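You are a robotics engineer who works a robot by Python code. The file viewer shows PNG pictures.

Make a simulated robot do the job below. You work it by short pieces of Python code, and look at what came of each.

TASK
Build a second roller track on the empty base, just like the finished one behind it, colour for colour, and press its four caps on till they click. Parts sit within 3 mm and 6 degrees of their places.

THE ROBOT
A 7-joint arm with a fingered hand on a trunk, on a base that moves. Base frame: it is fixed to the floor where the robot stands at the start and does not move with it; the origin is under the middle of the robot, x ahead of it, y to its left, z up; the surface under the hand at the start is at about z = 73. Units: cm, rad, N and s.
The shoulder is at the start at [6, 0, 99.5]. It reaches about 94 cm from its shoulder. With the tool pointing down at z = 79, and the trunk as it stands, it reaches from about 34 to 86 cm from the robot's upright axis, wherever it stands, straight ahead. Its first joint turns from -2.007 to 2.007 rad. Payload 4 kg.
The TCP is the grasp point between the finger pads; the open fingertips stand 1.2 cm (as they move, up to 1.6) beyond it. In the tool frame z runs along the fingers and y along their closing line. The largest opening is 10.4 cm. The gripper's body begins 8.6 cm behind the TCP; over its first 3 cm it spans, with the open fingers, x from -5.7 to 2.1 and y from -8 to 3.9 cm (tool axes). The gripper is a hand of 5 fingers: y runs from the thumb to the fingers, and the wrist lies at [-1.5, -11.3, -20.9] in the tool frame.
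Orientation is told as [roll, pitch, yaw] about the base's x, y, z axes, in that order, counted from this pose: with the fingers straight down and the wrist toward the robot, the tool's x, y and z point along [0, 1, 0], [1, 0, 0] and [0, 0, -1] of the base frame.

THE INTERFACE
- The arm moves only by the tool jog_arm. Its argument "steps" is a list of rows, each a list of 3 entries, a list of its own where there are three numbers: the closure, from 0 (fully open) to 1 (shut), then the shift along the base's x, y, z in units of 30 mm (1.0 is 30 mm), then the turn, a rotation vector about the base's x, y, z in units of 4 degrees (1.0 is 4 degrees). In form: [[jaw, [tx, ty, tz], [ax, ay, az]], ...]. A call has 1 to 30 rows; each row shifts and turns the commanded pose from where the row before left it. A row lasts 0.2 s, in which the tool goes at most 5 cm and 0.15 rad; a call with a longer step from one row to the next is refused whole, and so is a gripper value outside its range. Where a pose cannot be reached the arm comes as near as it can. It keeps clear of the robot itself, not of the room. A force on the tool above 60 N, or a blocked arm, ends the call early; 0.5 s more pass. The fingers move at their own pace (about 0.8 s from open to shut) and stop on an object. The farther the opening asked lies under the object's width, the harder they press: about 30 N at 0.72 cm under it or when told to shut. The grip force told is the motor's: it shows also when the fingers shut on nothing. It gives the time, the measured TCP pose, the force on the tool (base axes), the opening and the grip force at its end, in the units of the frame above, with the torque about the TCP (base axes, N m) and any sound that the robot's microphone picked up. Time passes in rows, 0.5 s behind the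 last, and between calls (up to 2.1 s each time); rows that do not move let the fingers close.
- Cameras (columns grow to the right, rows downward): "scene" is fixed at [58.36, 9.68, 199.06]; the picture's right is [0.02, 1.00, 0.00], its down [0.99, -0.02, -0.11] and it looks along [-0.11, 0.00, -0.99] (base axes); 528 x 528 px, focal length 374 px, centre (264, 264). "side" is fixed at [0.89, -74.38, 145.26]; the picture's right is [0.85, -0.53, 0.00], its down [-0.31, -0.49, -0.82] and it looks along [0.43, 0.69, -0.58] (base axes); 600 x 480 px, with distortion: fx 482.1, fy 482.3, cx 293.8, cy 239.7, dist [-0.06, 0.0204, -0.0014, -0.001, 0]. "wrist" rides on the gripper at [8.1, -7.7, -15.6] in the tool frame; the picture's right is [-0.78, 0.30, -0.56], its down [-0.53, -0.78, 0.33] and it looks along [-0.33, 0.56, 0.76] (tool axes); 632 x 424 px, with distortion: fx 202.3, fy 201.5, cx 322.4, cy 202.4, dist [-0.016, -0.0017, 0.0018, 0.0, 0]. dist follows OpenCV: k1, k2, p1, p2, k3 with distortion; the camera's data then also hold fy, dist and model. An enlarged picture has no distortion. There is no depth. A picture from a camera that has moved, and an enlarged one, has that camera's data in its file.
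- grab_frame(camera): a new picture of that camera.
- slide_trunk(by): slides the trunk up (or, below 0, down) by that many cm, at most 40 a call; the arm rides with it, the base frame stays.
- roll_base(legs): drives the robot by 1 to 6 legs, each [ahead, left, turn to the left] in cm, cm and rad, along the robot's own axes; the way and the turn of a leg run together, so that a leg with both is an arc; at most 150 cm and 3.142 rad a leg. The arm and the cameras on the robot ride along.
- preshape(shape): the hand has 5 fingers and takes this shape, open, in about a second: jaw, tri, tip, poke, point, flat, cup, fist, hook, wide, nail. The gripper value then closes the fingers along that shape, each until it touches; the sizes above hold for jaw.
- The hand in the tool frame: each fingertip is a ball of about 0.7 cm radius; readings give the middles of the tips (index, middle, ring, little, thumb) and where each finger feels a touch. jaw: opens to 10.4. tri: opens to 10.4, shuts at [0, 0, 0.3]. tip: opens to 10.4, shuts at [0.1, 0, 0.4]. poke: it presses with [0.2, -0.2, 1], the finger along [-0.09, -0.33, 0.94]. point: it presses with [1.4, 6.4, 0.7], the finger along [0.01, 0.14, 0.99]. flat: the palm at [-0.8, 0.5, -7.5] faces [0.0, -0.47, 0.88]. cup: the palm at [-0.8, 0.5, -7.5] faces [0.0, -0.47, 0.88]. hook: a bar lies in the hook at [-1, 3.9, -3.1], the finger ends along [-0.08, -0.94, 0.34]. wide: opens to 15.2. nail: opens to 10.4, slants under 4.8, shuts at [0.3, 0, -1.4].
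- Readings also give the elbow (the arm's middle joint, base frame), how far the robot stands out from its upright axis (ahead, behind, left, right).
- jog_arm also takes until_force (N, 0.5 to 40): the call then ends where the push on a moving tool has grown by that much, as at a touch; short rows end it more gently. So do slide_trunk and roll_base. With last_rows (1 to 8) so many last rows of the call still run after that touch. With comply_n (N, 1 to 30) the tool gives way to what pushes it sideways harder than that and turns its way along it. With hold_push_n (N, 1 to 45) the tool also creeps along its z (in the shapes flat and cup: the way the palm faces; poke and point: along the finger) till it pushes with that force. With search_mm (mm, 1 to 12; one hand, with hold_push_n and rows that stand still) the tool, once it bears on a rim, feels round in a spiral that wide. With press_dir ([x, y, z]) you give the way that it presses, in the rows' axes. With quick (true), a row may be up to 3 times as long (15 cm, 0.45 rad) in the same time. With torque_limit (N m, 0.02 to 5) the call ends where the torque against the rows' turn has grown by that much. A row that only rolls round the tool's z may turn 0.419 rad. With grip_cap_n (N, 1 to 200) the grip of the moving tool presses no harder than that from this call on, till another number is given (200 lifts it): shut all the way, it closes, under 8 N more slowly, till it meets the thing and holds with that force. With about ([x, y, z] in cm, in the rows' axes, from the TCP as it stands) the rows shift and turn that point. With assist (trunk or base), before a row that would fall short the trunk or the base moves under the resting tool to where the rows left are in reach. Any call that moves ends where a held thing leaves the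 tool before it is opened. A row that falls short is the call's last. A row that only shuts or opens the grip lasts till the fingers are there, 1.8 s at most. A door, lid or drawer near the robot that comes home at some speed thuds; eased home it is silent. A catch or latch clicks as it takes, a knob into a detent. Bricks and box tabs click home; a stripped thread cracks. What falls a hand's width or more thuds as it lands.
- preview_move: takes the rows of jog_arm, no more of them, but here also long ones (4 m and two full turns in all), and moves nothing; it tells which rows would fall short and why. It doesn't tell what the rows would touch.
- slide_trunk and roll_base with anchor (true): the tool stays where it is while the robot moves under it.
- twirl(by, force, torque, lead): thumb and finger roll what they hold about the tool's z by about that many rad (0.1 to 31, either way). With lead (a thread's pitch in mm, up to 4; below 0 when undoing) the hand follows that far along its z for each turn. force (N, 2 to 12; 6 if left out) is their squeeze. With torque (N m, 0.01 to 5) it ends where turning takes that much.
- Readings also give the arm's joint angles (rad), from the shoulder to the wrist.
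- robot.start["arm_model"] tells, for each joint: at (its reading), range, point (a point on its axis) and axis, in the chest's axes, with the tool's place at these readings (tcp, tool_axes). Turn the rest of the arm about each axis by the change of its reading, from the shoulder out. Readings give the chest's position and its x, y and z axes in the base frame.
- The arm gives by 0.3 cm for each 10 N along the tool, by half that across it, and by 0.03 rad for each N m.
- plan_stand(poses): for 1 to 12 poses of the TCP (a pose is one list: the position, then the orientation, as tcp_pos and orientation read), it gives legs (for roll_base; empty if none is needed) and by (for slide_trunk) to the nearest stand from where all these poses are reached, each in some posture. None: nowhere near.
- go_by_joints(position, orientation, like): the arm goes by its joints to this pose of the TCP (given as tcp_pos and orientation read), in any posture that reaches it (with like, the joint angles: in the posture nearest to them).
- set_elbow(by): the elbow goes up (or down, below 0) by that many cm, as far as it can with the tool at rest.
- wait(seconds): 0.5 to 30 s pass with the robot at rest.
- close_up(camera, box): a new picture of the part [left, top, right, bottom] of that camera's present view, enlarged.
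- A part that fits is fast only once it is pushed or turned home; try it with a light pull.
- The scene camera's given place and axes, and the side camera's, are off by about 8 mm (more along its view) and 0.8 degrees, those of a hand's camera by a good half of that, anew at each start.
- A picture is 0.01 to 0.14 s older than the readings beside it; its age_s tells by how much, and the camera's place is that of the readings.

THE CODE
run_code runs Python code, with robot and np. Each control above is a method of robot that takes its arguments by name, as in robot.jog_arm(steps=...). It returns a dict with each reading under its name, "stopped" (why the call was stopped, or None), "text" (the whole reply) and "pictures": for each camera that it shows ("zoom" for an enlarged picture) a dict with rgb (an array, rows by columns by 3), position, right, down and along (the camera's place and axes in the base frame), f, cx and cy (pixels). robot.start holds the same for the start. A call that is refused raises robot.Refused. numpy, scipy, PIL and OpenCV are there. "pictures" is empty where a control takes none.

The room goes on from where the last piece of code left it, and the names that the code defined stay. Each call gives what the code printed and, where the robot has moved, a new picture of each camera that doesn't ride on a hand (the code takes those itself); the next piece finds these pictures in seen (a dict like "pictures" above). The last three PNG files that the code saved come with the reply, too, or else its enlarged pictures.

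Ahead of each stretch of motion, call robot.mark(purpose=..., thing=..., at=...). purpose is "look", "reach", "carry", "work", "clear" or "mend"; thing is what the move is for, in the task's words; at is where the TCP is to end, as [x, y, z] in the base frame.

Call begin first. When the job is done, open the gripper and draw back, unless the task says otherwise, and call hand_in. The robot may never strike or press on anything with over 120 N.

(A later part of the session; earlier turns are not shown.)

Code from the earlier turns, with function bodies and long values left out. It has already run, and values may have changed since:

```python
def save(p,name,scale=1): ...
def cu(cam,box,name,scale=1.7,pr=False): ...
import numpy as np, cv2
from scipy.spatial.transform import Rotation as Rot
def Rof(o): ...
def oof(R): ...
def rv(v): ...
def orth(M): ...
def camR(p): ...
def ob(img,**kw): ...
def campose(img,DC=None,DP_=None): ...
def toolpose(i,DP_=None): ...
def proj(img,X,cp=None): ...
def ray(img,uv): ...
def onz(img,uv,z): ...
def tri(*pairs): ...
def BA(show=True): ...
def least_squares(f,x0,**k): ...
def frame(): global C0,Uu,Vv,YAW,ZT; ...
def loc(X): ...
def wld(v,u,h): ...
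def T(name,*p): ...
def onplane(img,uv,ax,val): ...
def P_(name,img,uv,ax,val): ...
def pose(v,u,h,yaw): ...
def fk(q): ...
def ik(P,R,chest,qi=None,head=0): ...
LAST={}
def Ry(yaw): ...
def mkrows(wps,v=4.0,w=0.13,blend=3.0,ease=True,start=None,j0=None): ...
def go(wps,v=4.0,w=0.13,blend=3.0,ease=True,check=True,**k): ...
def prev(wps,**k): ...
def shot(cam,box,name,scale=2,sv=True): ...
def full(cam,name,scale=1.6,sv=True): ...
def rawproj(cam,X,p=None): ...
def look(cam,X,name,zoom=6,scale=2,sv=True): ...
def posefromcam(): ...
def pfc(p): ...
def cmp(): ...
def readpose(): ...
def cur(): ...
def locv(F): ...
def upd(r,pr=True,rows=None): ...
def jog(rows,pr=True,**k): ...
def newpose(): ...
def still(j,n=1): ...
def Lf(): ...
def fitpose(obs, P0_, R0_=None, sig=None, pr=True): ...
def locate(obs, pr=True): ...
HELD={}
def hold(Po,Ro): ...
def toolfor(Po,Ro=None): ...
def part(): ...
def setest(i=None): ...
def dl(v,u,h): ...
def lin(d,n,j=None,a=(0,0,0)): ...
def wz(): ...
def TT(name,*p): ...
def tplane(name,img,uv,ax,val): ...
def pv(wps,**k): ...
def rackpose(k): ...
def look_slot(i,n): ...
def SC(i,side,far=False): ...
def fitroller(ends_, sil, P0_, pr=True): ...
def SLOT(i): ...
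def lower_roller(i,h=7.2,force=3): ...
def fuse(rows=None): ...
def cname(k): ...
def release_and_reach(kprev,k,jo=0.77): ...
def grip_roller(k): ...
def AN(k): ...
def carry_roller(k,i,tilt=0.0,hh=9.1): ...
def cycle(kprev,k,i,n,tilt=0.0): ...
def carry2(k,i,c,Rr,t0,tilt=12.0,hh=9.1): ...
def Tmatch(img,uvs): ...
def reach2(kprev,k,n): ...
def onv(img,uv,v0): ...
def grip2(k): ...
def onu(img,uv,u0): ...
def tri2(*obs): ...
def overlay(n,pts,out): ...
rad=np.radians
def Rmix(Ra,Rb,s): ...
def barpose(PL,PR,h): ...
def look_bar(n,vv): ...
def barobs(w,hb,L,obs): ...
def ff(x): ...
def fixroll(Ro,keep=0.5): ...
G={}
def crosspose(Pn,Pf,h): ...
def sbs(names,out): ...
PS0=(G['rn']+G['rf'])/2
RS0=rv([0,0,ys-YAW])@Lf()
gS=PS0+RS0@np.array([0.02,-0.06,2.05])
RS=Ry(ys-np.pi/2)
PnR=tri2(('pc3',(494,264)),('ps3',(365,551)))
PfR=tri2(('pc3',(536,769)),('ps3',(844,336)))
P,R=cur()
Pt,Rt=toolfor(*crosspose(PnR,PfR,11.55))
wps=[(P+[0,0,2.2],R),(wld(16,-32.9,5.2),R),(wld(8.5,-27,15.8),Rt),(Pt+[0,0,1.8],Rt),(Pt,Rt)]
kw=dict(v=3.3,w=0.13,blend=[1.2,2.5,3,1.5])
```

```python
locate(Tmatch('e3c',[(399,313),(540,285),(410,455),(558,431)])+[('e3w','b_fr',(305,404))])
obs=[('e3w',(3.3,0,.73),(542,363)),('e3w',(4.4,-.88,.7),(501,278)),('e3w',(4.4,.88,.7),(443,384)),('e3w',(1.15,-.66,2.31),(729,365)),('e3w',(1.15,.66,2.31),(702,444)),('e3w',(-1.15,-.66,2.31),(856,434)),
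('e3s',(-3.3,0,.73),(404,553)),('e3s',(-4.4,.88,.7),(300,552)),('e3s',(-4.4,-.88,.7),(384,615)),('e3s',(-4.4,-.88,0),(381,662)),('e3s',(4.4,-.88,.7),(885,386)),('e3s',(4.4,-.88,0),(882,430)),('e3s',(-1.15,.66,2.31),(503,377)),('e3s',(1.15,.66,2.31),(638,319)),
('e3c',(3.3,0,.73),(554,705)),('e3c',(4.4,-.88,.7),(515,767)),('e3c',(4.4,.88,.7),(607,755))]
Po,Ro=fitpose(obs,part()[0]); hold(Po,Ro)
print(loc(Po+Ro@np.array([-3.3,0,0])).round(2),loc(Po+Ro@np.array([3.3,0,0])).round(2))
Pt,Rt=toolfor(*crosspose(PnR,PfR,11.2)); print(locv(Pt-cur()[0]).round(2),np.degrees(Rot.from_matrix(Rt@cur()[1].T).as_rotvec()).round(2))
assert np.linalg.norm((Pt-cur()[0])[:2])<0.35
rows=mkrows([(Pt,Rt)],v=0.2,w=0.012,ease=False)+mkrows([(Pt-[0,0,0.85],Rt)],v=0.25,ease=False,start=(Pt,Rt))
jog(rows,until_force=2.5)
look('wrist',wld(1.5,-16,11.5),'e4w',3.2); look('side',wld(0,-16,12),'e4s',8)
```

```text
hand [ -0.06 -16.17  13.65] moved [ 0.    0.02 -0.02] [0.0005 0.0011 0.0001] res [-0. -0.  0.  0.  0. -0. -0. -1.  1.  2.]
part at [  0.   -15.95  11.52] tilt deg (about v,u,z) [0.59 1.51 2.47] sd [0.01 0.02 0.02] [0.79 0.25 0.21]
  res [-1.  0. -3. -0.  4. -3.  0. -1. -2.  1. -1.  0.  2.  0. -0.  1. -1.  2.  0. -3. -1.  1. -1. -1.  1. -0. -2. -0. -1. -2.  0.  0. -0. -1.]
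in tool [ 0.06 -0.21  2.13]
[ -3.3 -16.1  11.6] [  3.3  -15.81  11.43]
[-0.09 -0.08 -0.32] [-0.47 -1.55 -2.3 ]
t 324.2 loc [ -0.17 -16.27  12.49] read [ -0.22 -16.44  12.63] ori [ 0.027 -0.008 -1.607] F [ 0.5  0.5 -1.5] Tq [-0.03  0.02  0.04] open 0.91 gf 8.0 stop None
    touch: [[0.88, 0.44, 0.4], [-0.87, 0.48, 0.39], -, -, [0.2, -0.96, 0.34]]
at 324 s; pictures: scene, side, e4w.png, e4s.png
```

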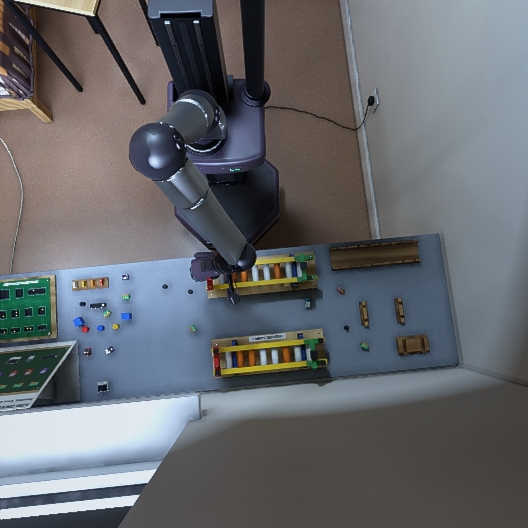

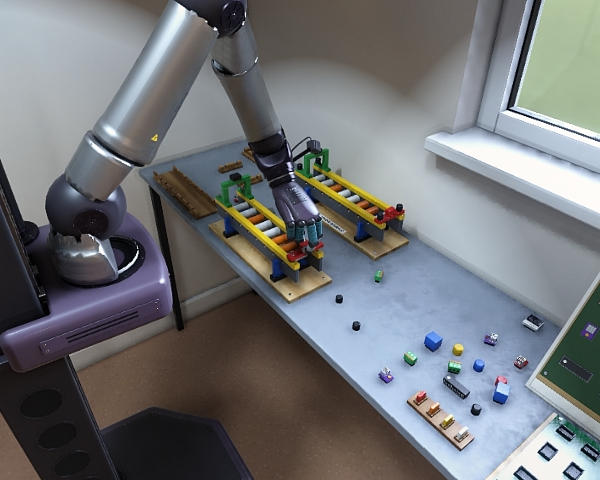

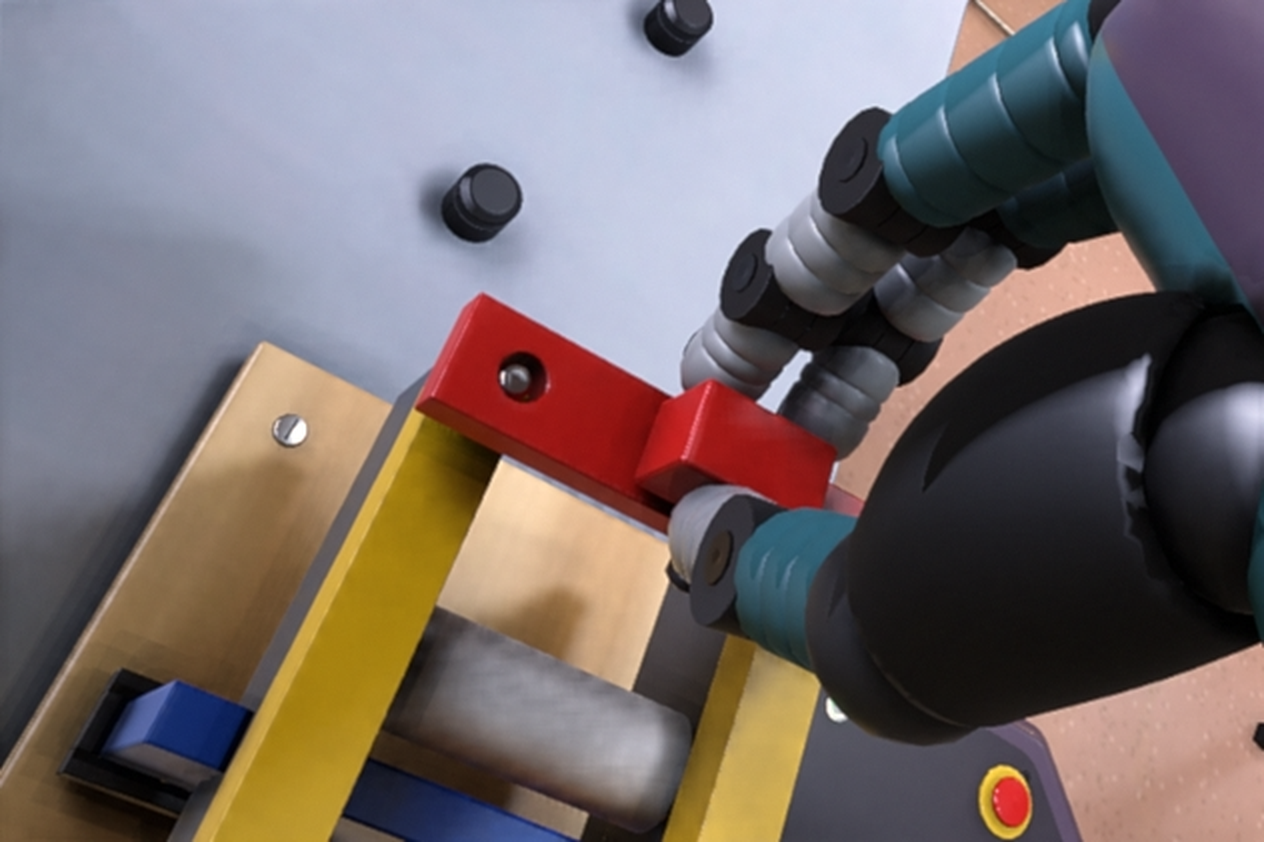

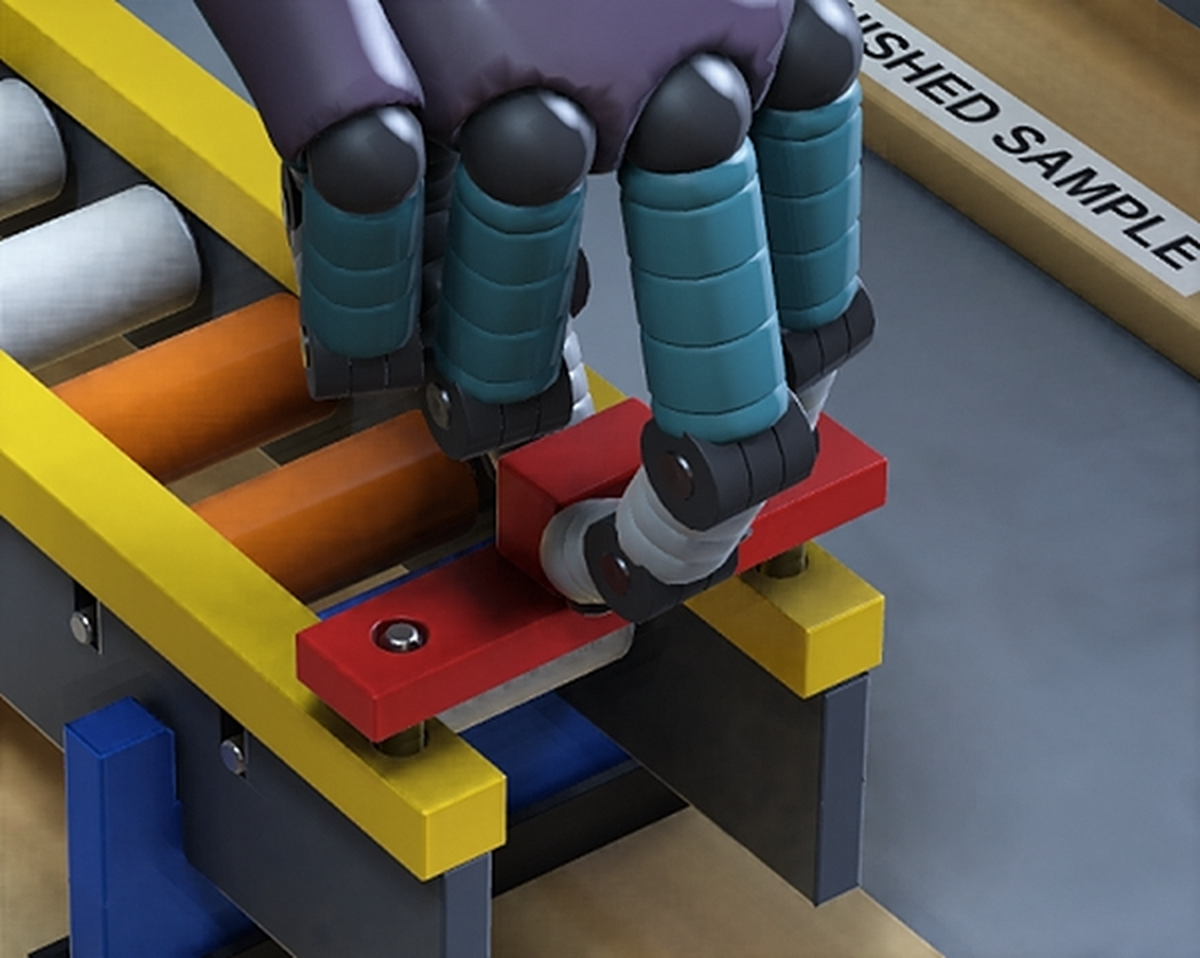

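```python
jog(lin([0,0,-0.75],2,1.0)+lin([0,0,-0.36],3,1.0),until_force=2)
look('side',wld(0,-16,11),'e5s',8); look('side',wld(2.1,-28.3,0.8),'k0s',12); look('scene',wld(2.1,-28.3,0.8),'k0c',14)
```

```text
t 325.5 loc [ -0.18 -16.3   11.42] read [ -0.19 -16.41  11.6 ] ori [ 0.027 -0.009 -1.607] F [0.1 0.7 1.3] Tq [-0.   -0.01  0.01] open 0.91 gf 8.5 stop None
    touch: [[0.83, 0.49, 0.4], [-0.96, 0.5, 0.25], -, -, [0.11, -0.93, 0.34]]
at 326 s; pictures: scene, side, e5s.png, k0s.png, k0c.png
```

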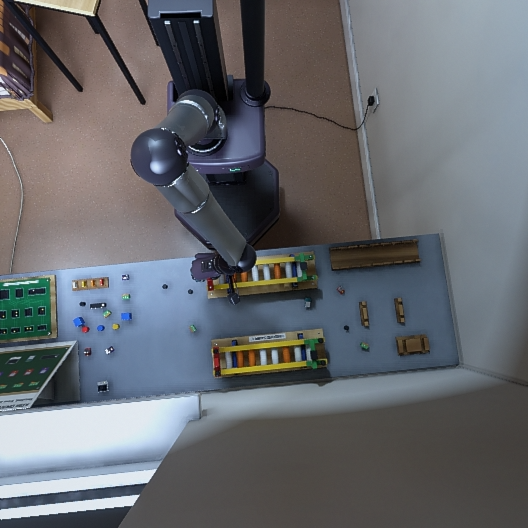

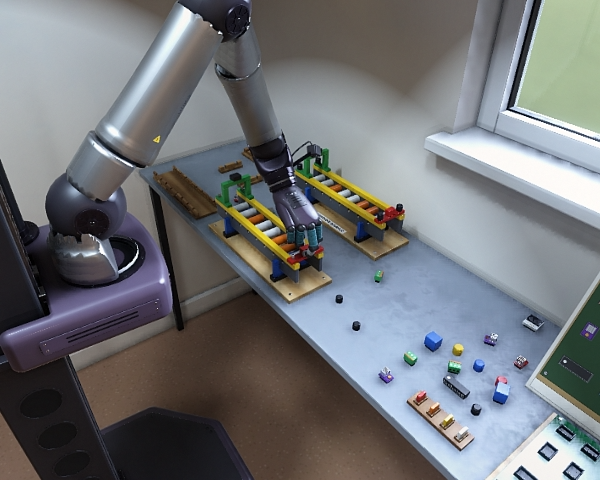

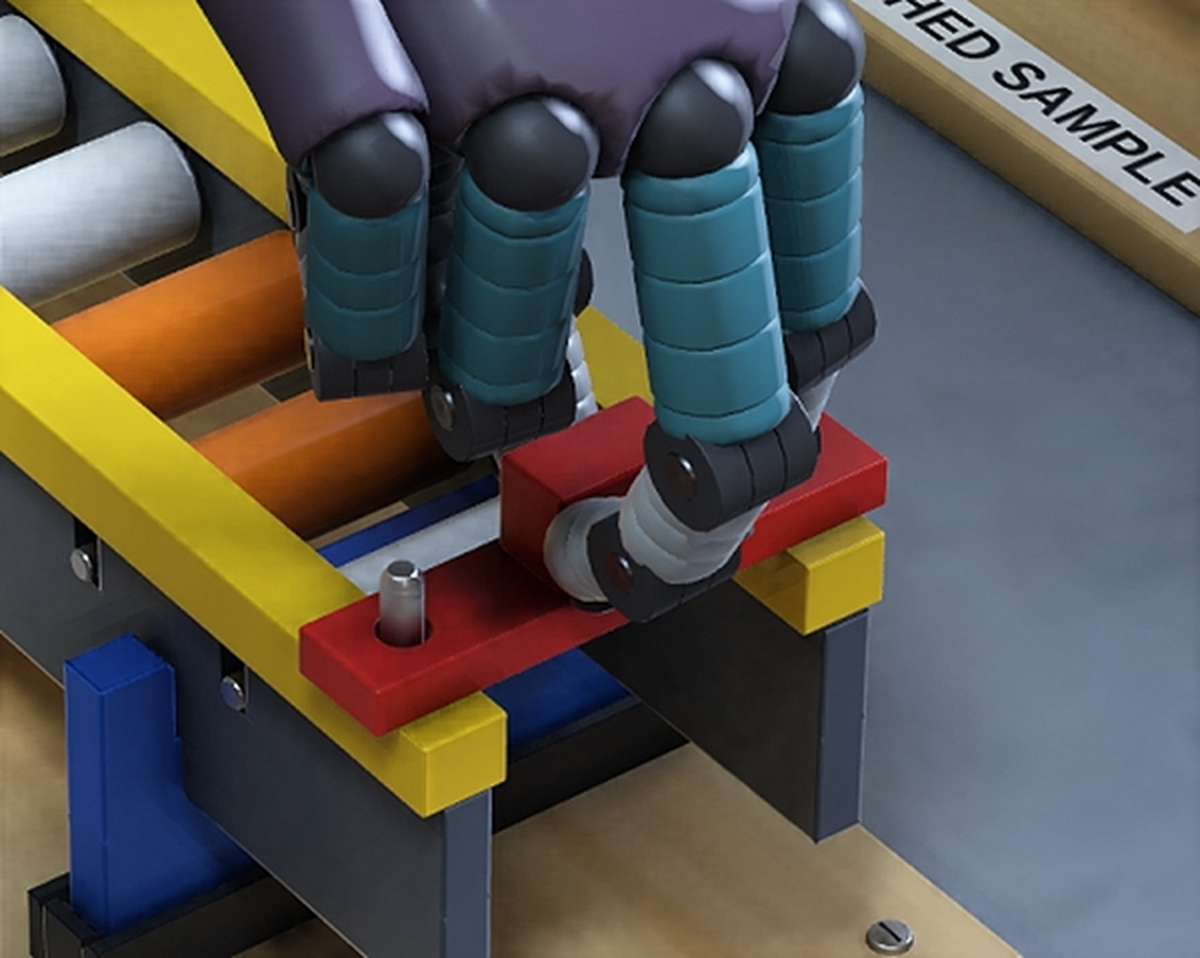

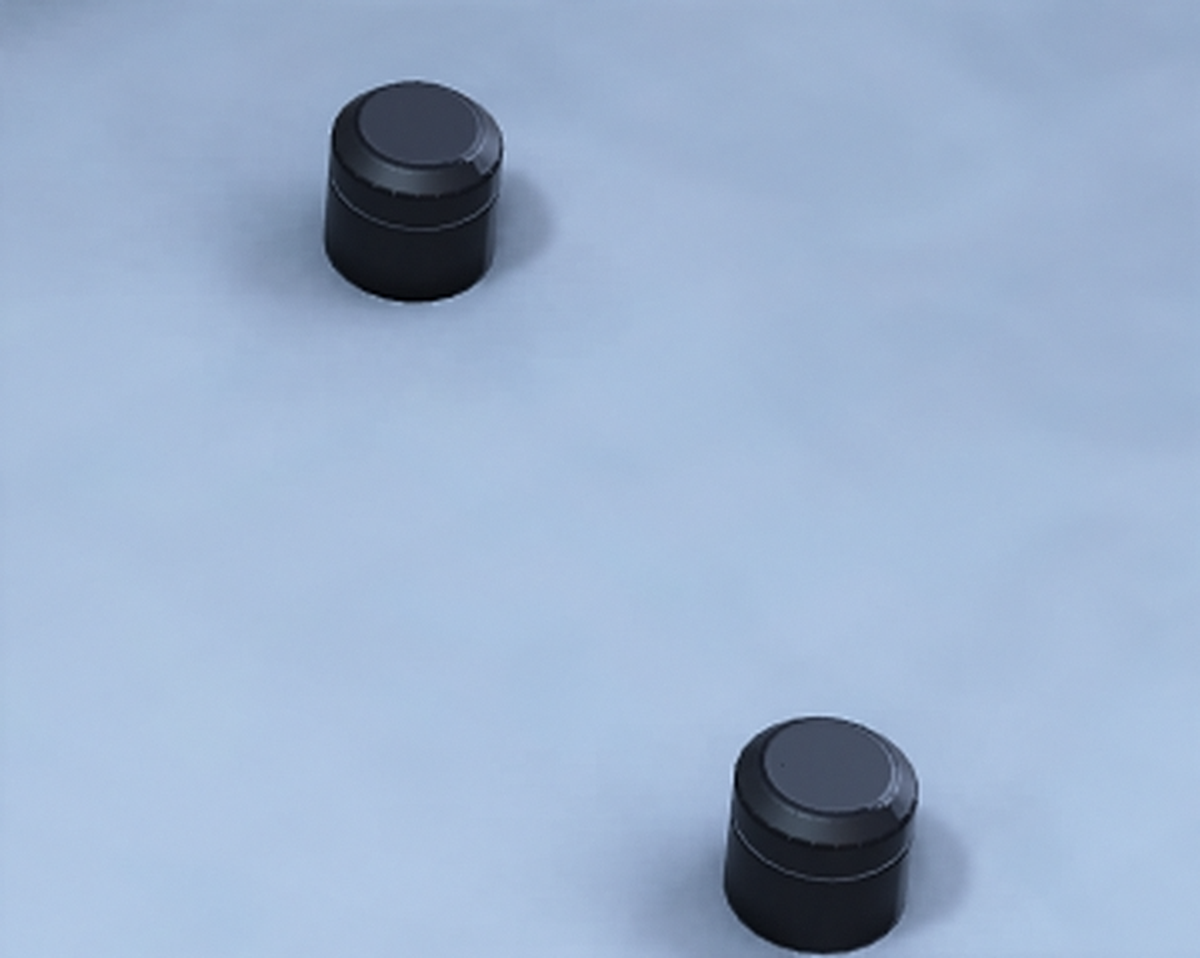

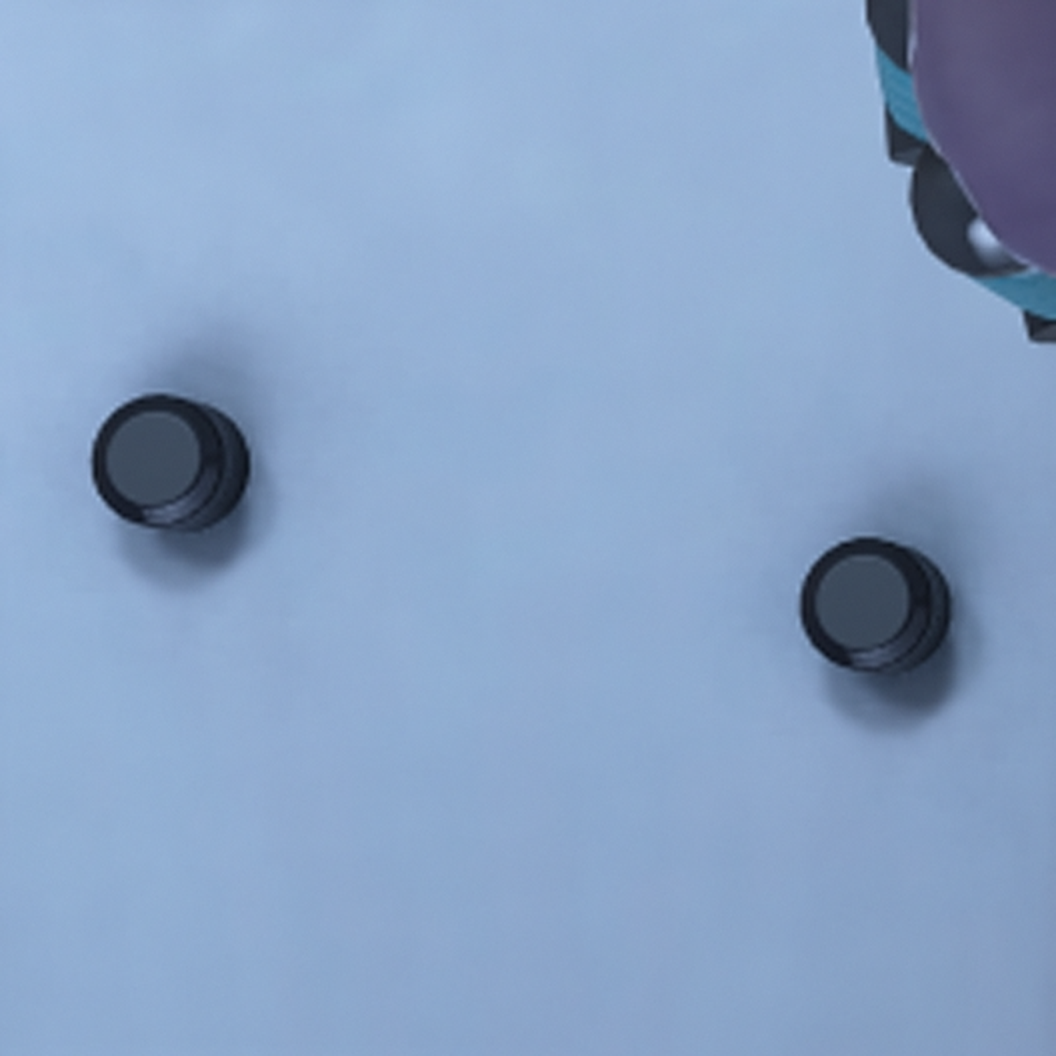

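```python
K2=tri2(('k0s',(418,123)),('k0c',(861,601))); K1=tri2(('k0s',(829,764)),('k0c',(154,457)))
print('dia',np.linalg.norm(onz('k0c',(866,537),ZT+1.3)-onz('k0c',(866,671),ZT+1.3)),'top dia',np.linalg.norm(onz('k0c',(861,555),ZT+1.5)-onz('k0c',(861,648),ZT+1.5)))
CC=np.array([0,0.07,0])
def cappose(K,yawdeg,h=1.24):
    R=Ry(YAW+rad(yawdeg)); return np.array([K[0],K[1],ZT+h])-R@CC,R
gK,RK_=cappose(K2,-45)
P,R=cur()
robot.mark(purpose='clear',thing='red stop',at=(P+[0,0,3]).tolist())
jog(still(0.77,1)+lin([0,0,0.8],1,0.77)+lin([0,0,1.7],1,0.77),pr=False)
robot.mark(purpose='reach',thing='cap',at=gK.tolist())
P,R=cur()
wps=[(wld(1.0,-19,14.8),Rmix(R,RK_,0.3),0.76),(gK+[0,0,10.5],RK_,0.76),(gK+[0,0,2.2],RK_,0.76)]
kw=dict(v=3.2,w=0.13,blend=[2,2.5])
assert pv(wps,**kw); go(wps,**kw); print(LAST['joint angles'])
look('wrist',gK,'k1w',2.4); look('side',wld(1,-21,8),'k1s',4.5); look('scene',wld(2,-21,8),'k1c',6)
```

```text
[  3.41 -24.16   1.5 ] res [[-0.0, 0.0], [-0.0, 0.0]]
[  0.88 -32.49   1.48] res [[-2.0, 0.0], [-1.0, 2.0]]
dia 1.6073764189812898 top dia 1.1138464516601767
11 every row is in reach
t 330.1 loc [  3.41 -24.18   3.52] read [  3.42 -24.25   3.61] ori [ 0.001 -0.003 -0.787] F [-0.5 -0.2  0.5] Tq [0.   0.02 0.02] open 2.31 gf 0.0 stop None
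[0.358, 0.873, 0.34, 2.056, 1.012, -0.665, -0.576]
at 330 s; pictures: scene, side, k1w.png, k1s.png, k1c.png
```

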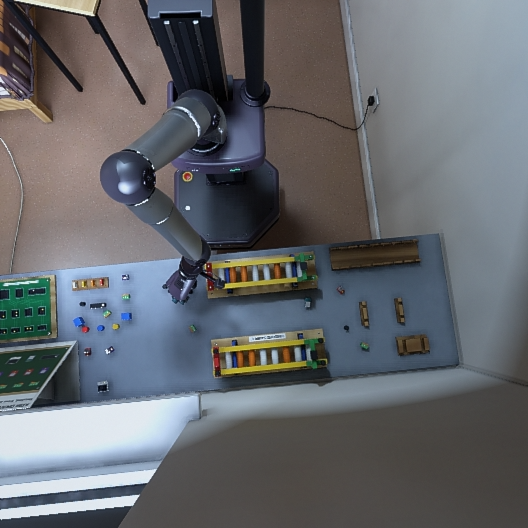

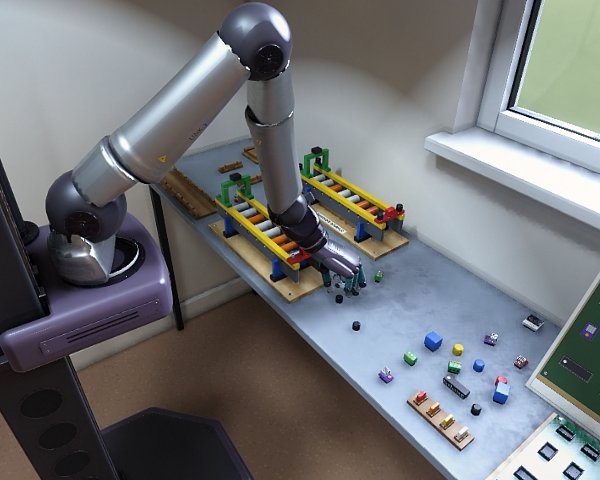

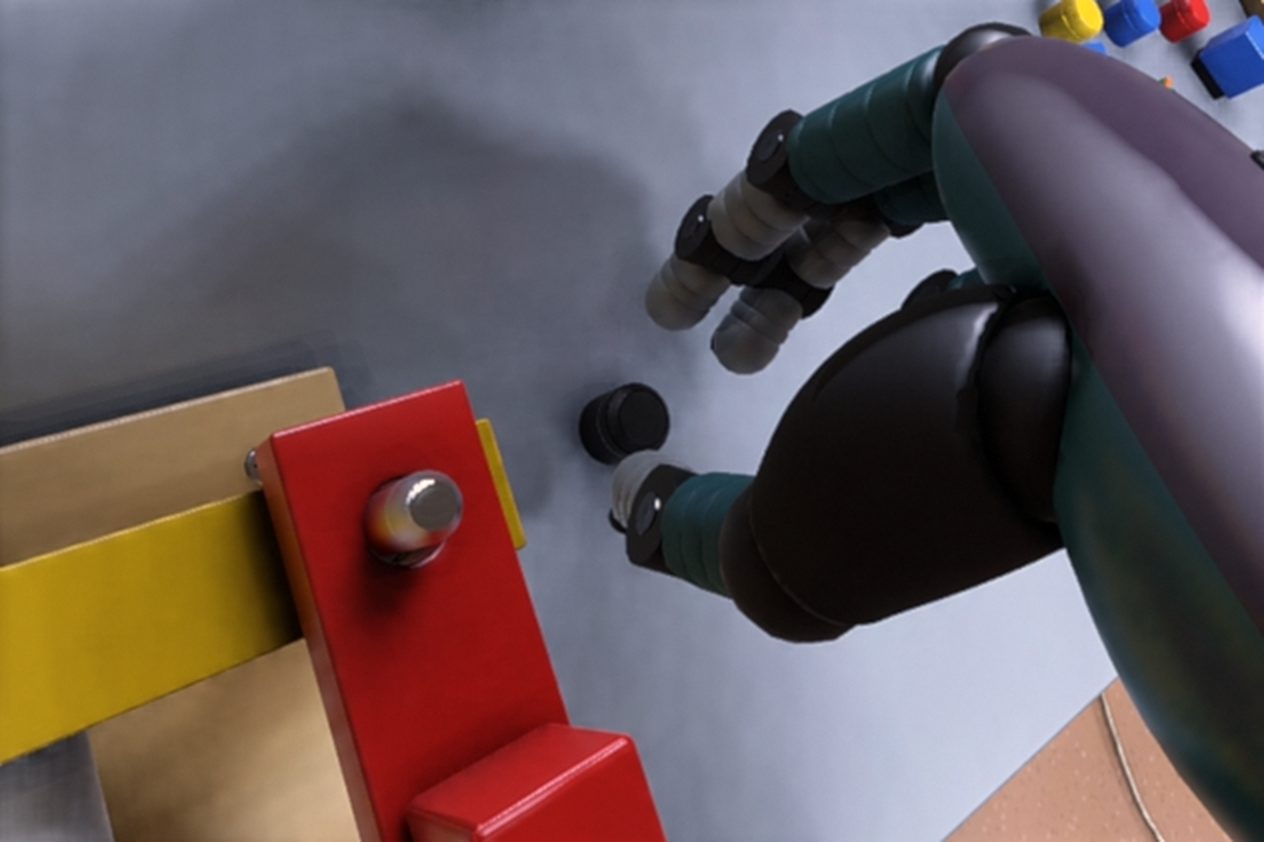

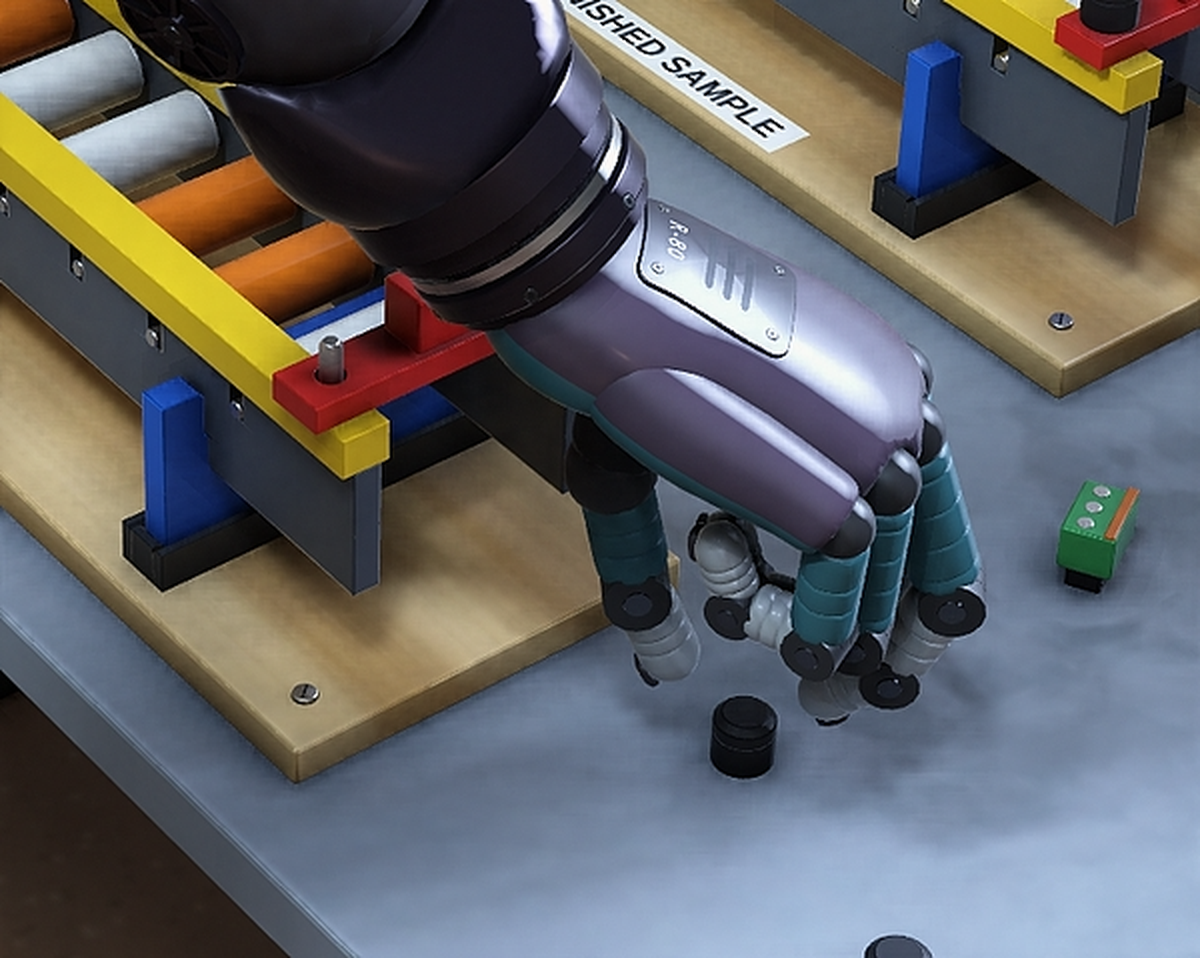

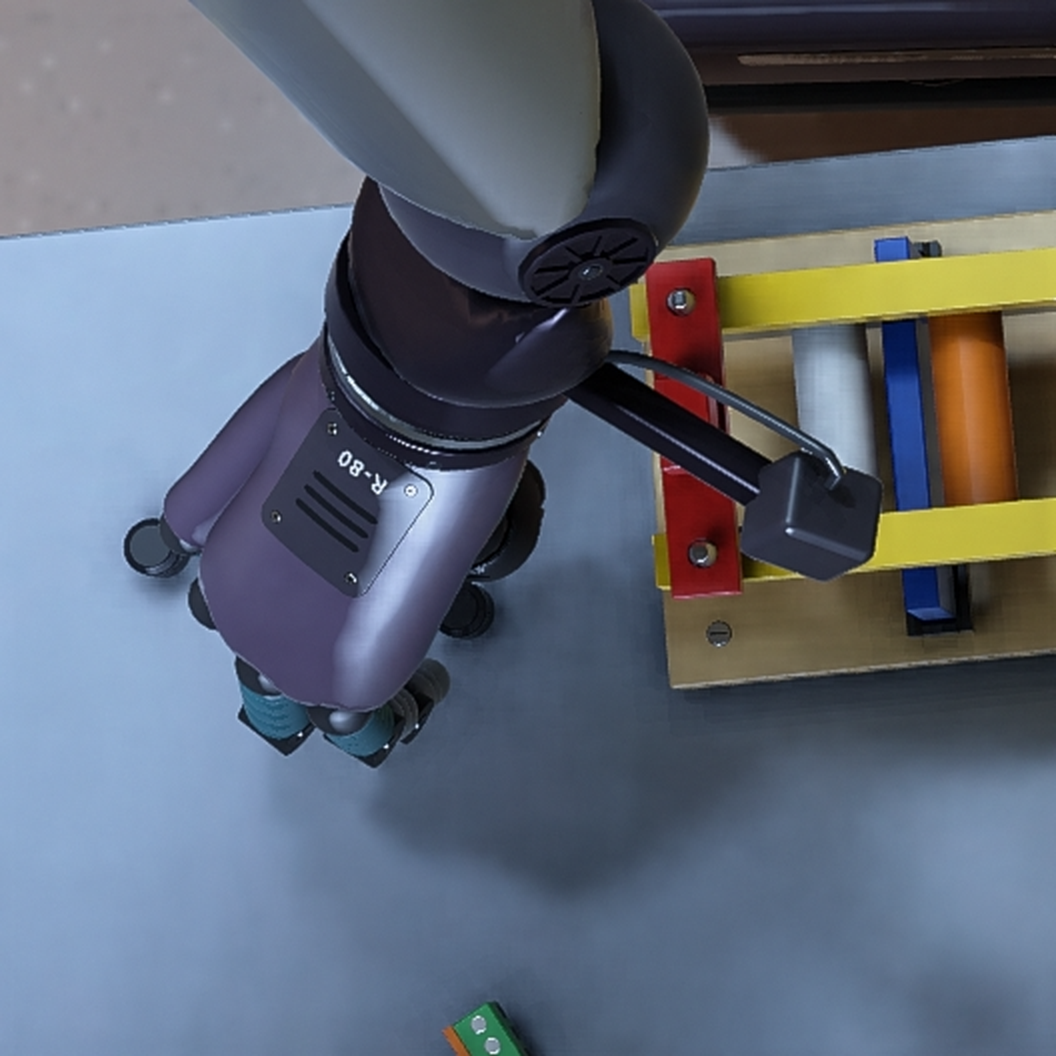

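```python
locate(Tmatch('k1c',[(332,429),(410,491),(276,517),(351,579)])+Tmatch('k1s',[(657,268),(780,271),(773,334)])+[('k1w',K2,(641,417))])
PfR=tri2(('k1c',(701,552)),('k1w',(434,503))); PnR=tri2(('k1c',(680,299)),('k1s',(331,341)))
print(loc(onz('k1w',(434,503),ZT+11.03)).round(2))
go([(gK+[0,0,1.6],RK_),(gK,RK_)],v=0.5,blend=0.3,ease=False,until_force=3)
jog(still(1.0,1),grip_cap_n=8); print(LAST['fingertips'])
look('wrist',gK,'k2w',4); look('side',gK+[0,0,1],'k2s',9)
```

```text
hand [  3.46 -24.18   3.48] moved [ 0.04  0.   -0.04] [-0.0005  0.0008 -0.    ] res [-1. -0.  0. -0. -1. -1. -2. -0.  0.  0. -1. -1. -1.  0.  2.  1.]
[  3.25 -15.99  11.26] res [[-0.0, -0.0], [-0.0, -0.0]]
[ -3.33 -16.05  10.98] res [[-0.0, 1.0], [-1.0, -0.0]]
[  3.25 -16.07  11.03]
t 331.6 loc [  3.35 -24.11   1.23] read [  3.4  -24.18   1.28] ori [ 0.     0.003 -0.786] F [ 0.3 -0.1  0.4] Tq [ 0.05 -0.    0.01] open 2.31 gf 0.1 stop None
    touch: [[0.77, 2.1, 1.24], -, -, -, -]
t 332.9 loc [  3.34 -24.12   1.22] read [  3.36 -24.22   1.3 ] ori [ 0.     0.004 -0.787] F [-1.4 -0.9  2.9] Tq [ 0.01 -0.   -0.02] open 0.46 gf 6.9 stop None
    mean force: [0.07, -0.26, 1.97] | touch: [[0.61, 0.75, 0.75], [-0.54, 0.68, 0.26], -, -, [0.02, -0.76, 0.3]]
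[[1.03, 1.03, 0.54], [-0.87, 1.07, 0.3], [-2.51, -0.65, -5.67], [-3.53, -0.85, -6.48], [-0.08, -1.2, 0.3]]
at 333 s; pictures: scene, side, k2w.png, k2s.png
```

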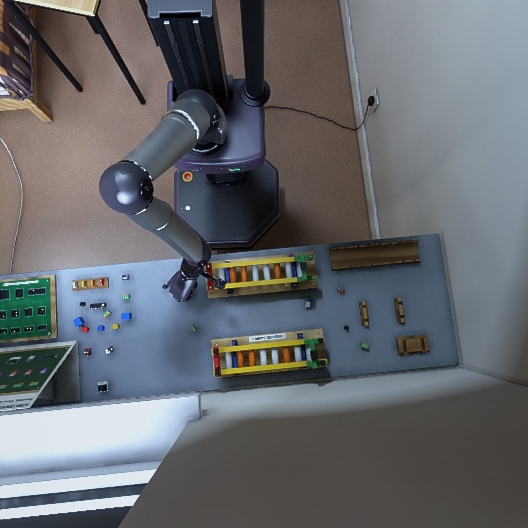

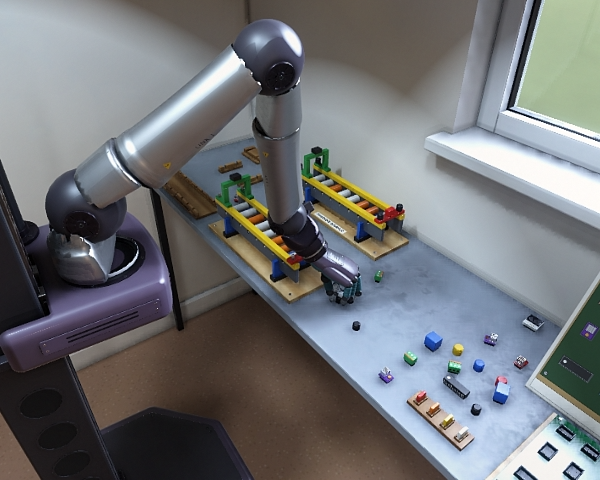

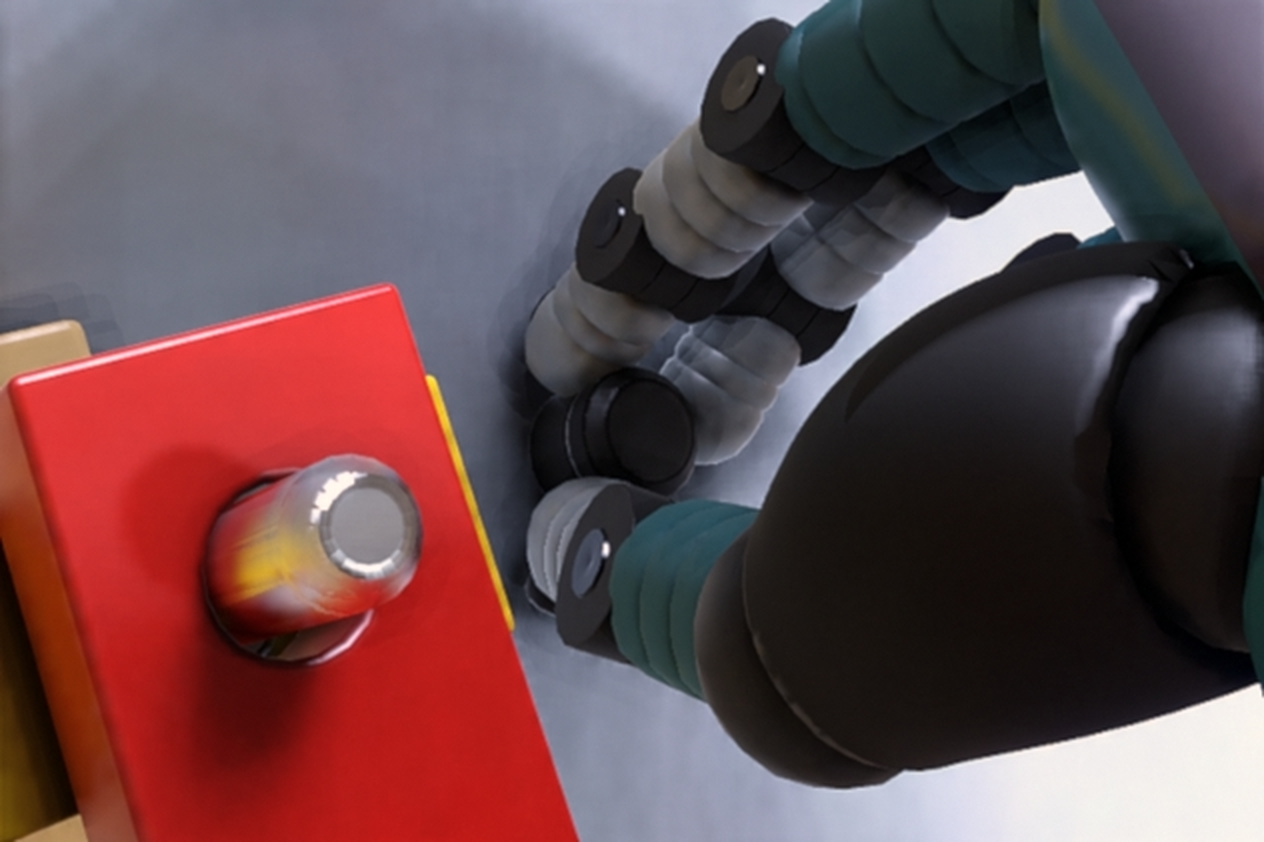

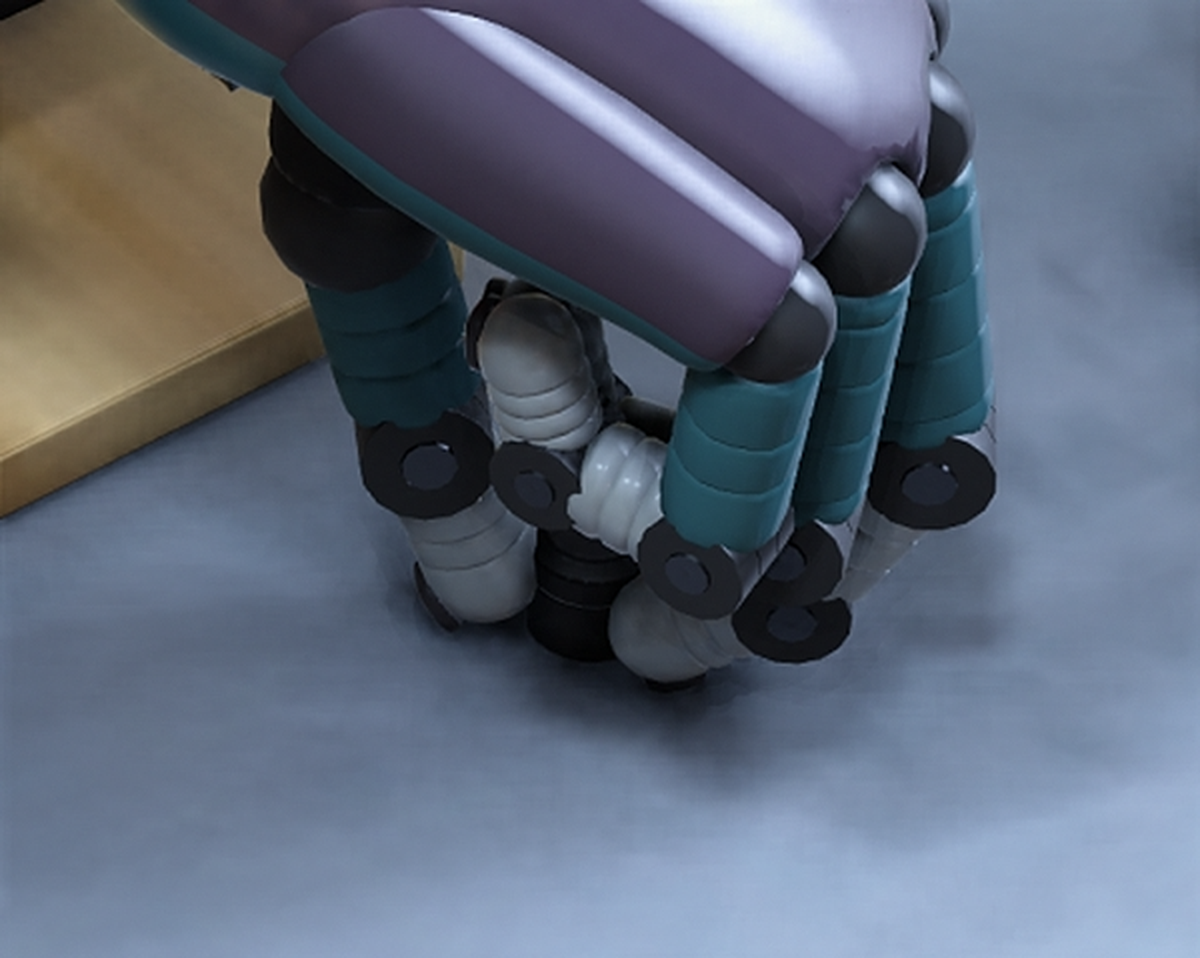

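```python
def fitcap(circ,sil,P0_,tops=(),tilt=0.1,pr=True):
    th=np.linspace(0,2*np.pi,241)[:-1]
    def mk(x): return P0_+x[:3],rv(x[3]*Vv+x[4]*Uu)@Lf()
    def f(x):
        P,R=mk(x); r=[]
        for i,uv,rr,hh in circ:
            t,e=ray(i,uv); n=R[:,2]; c=P+n*hh; X=t+e*((c-t)@n)/(e@n)
            d=X-c; Xc=c+d/np.linalg.norm(d)*rr; tg=np.cross(n,d); m=np.cross(e,tg); m/=np.linalg.norm(m)
            r.append([((X-Xc)@m)/0.025])
        for i,uv in sil:
            t,e=ray(i,uv); n=np.cross(e,R[:,2]); n/=np.linalg.norm(n); r.append([(abs((P-t)@n)-0.8)/0.025])
        for i,uv in tops:
            t,e=ray(i,uv); c=P+R[:,2]*1.5; d=c-t; r.append((d-e*(d@e))/0.03)
        return np.concatenate(r+[x/np.array([.3,.3,.15,tilt,tilt])])
    s=least_squares(f,np.zeros(5),loss='soft_l1',f_scale=2); P,R=mk(s.x); sdv=np.sqrt(np.diag(np.linalg.inv(s.jac.T@s.jac)))
    if pr: print('cap bottom',loc(P).round(2),'tilt v,u',np.degrees(s.x[3:]).round(1),'sd',sdv[:3].round(2),np.degrees(sdv[3:]).round(1),'res',s.fun[:-5].round(1))
    return P,R
K2b=np.array([K2[0],K2[1],ZT])
def hfront(img,uv,K):
    t,e=ray(img,uv); eh=e[:2]/np.linalg.norm(e[:2]); s=((K[:2]-0.8*eh-t[:2])@eh)/np.linalg.norm(e[:2]); return round(t[2]+s*e[2]-ZT,2)
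print('heights',[hfront('k0s',uv,K2) for uv in [(411,300),(413,229),(415,196)]])
PfR=wld(3.25,-16.06,11.03)
locate([('k2w',PfR,(366,526))])
Po,Ro=fitcap([('k2w',(530,445),.8,0),('k2w',(566,430),.8,.9),('k2w',(582,425),.8,1.3),('k2s',(585,661),.8,0),('k2s',(583,607),.8,.9)],[('k2s',(529,610)),('k2w',(600,376))],K2b,tops=[('k2w',(649,429))],tilt=0.01)
hold(Po,Ro)
def capto(Pin,h,yawdeg):
    # cap upright, its bottom centre over the pin; the hand turned to this yaw
    P,R=cur(); Pc,Rc=part(); e=np.cross(Rc[:,2],[0,0,1.]); R1=rv(e)@R
    y=np.arctan2(R1[1,1],R1[0,1]); dy=(YAW+rad(yawdeg)-y+np.pi)%(2*np.pi)-np.pi
    R2=rv([0,0,dy])@R1; return np.array([Pin[0],Pin[1],ZT+h])-R2@HELD['t'],R2
Pt,Rt=capto(PfR,11.45,-90); P,R=cur()
robot.mark(purpose='carry',thing='cap',at=(Pt-[0,0,1.4]).tolist())
wps=[(P+[0,0,9],R),(P+[0,0,13.2]+dl(0,1.5,0),Rmix(R,Rt,0.3)),(Pt+[0,0,1.7],Rt),(Pt,Rt)]
kw=dict(v=3.2,w=0.13,blend=[2,2,1.5])
assert pv(wps,**kw); go(wps,**kw); print(LAST['joint angles'],LAST['fingertips'])
def look_cap(Pin,n,h=12):
    X=np.array([Pin[0],Pin[1],ZT+h]); look('wrist',X,n+'w',5); look('side',X,n+'s',13); look('scene',X+[0,0,3],n+'c',9)
look_cap(PfR,'k3')
```

```text
heights [np.float64(0.02), np.float64(0.91), np.float64(1.32)]
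hand [  3.28 -24.18   1.24] moved [-0.05 -0.05  0.02] [ 0.0003 -0.0002  0.0002] res [0. 0.]
cap bottom [  3.37 -24.26   0.02] tilt v,u [-0.2  0. ] sd [0.02 0.02 0.02] [0.5 0.5] res [-0.9 -0.2  0.5 -0.4  0.2 -0.3 -0.3 -0.1 -0.8  0.5]
in tool [0.01 0.12 1.23]
12 every row is in reach
t 335.8 loc [  3.18 -15.77  12.6 ] read [  3.28 -15.78  12.64] ori [ 0.006  0.006 -1.571] F [ 0.3 -0.  -0.1] Tq [-0.   -0.01  0.01] open 0.48 gf 7.7 stop None
    touch: [[0.7, 0.58, 0.46], [-0.54, 0.69, 0.17], -, -, [-0.18, -0.63, 0.26]]
[0.089, 0.731, 0.45, 1.838, 2.07, -1.134, -0.616] [[1.06, 0.86, 0.45], [-0.93, 0.93, 0.42], [-2.41, -0.53, -6.59], [-3.67, -0.65, -7.1], [0.02, -1.22, 0.31]]
at 336 s; pictures: scene, side, k3w.png, k3s.png, k3c.png
```

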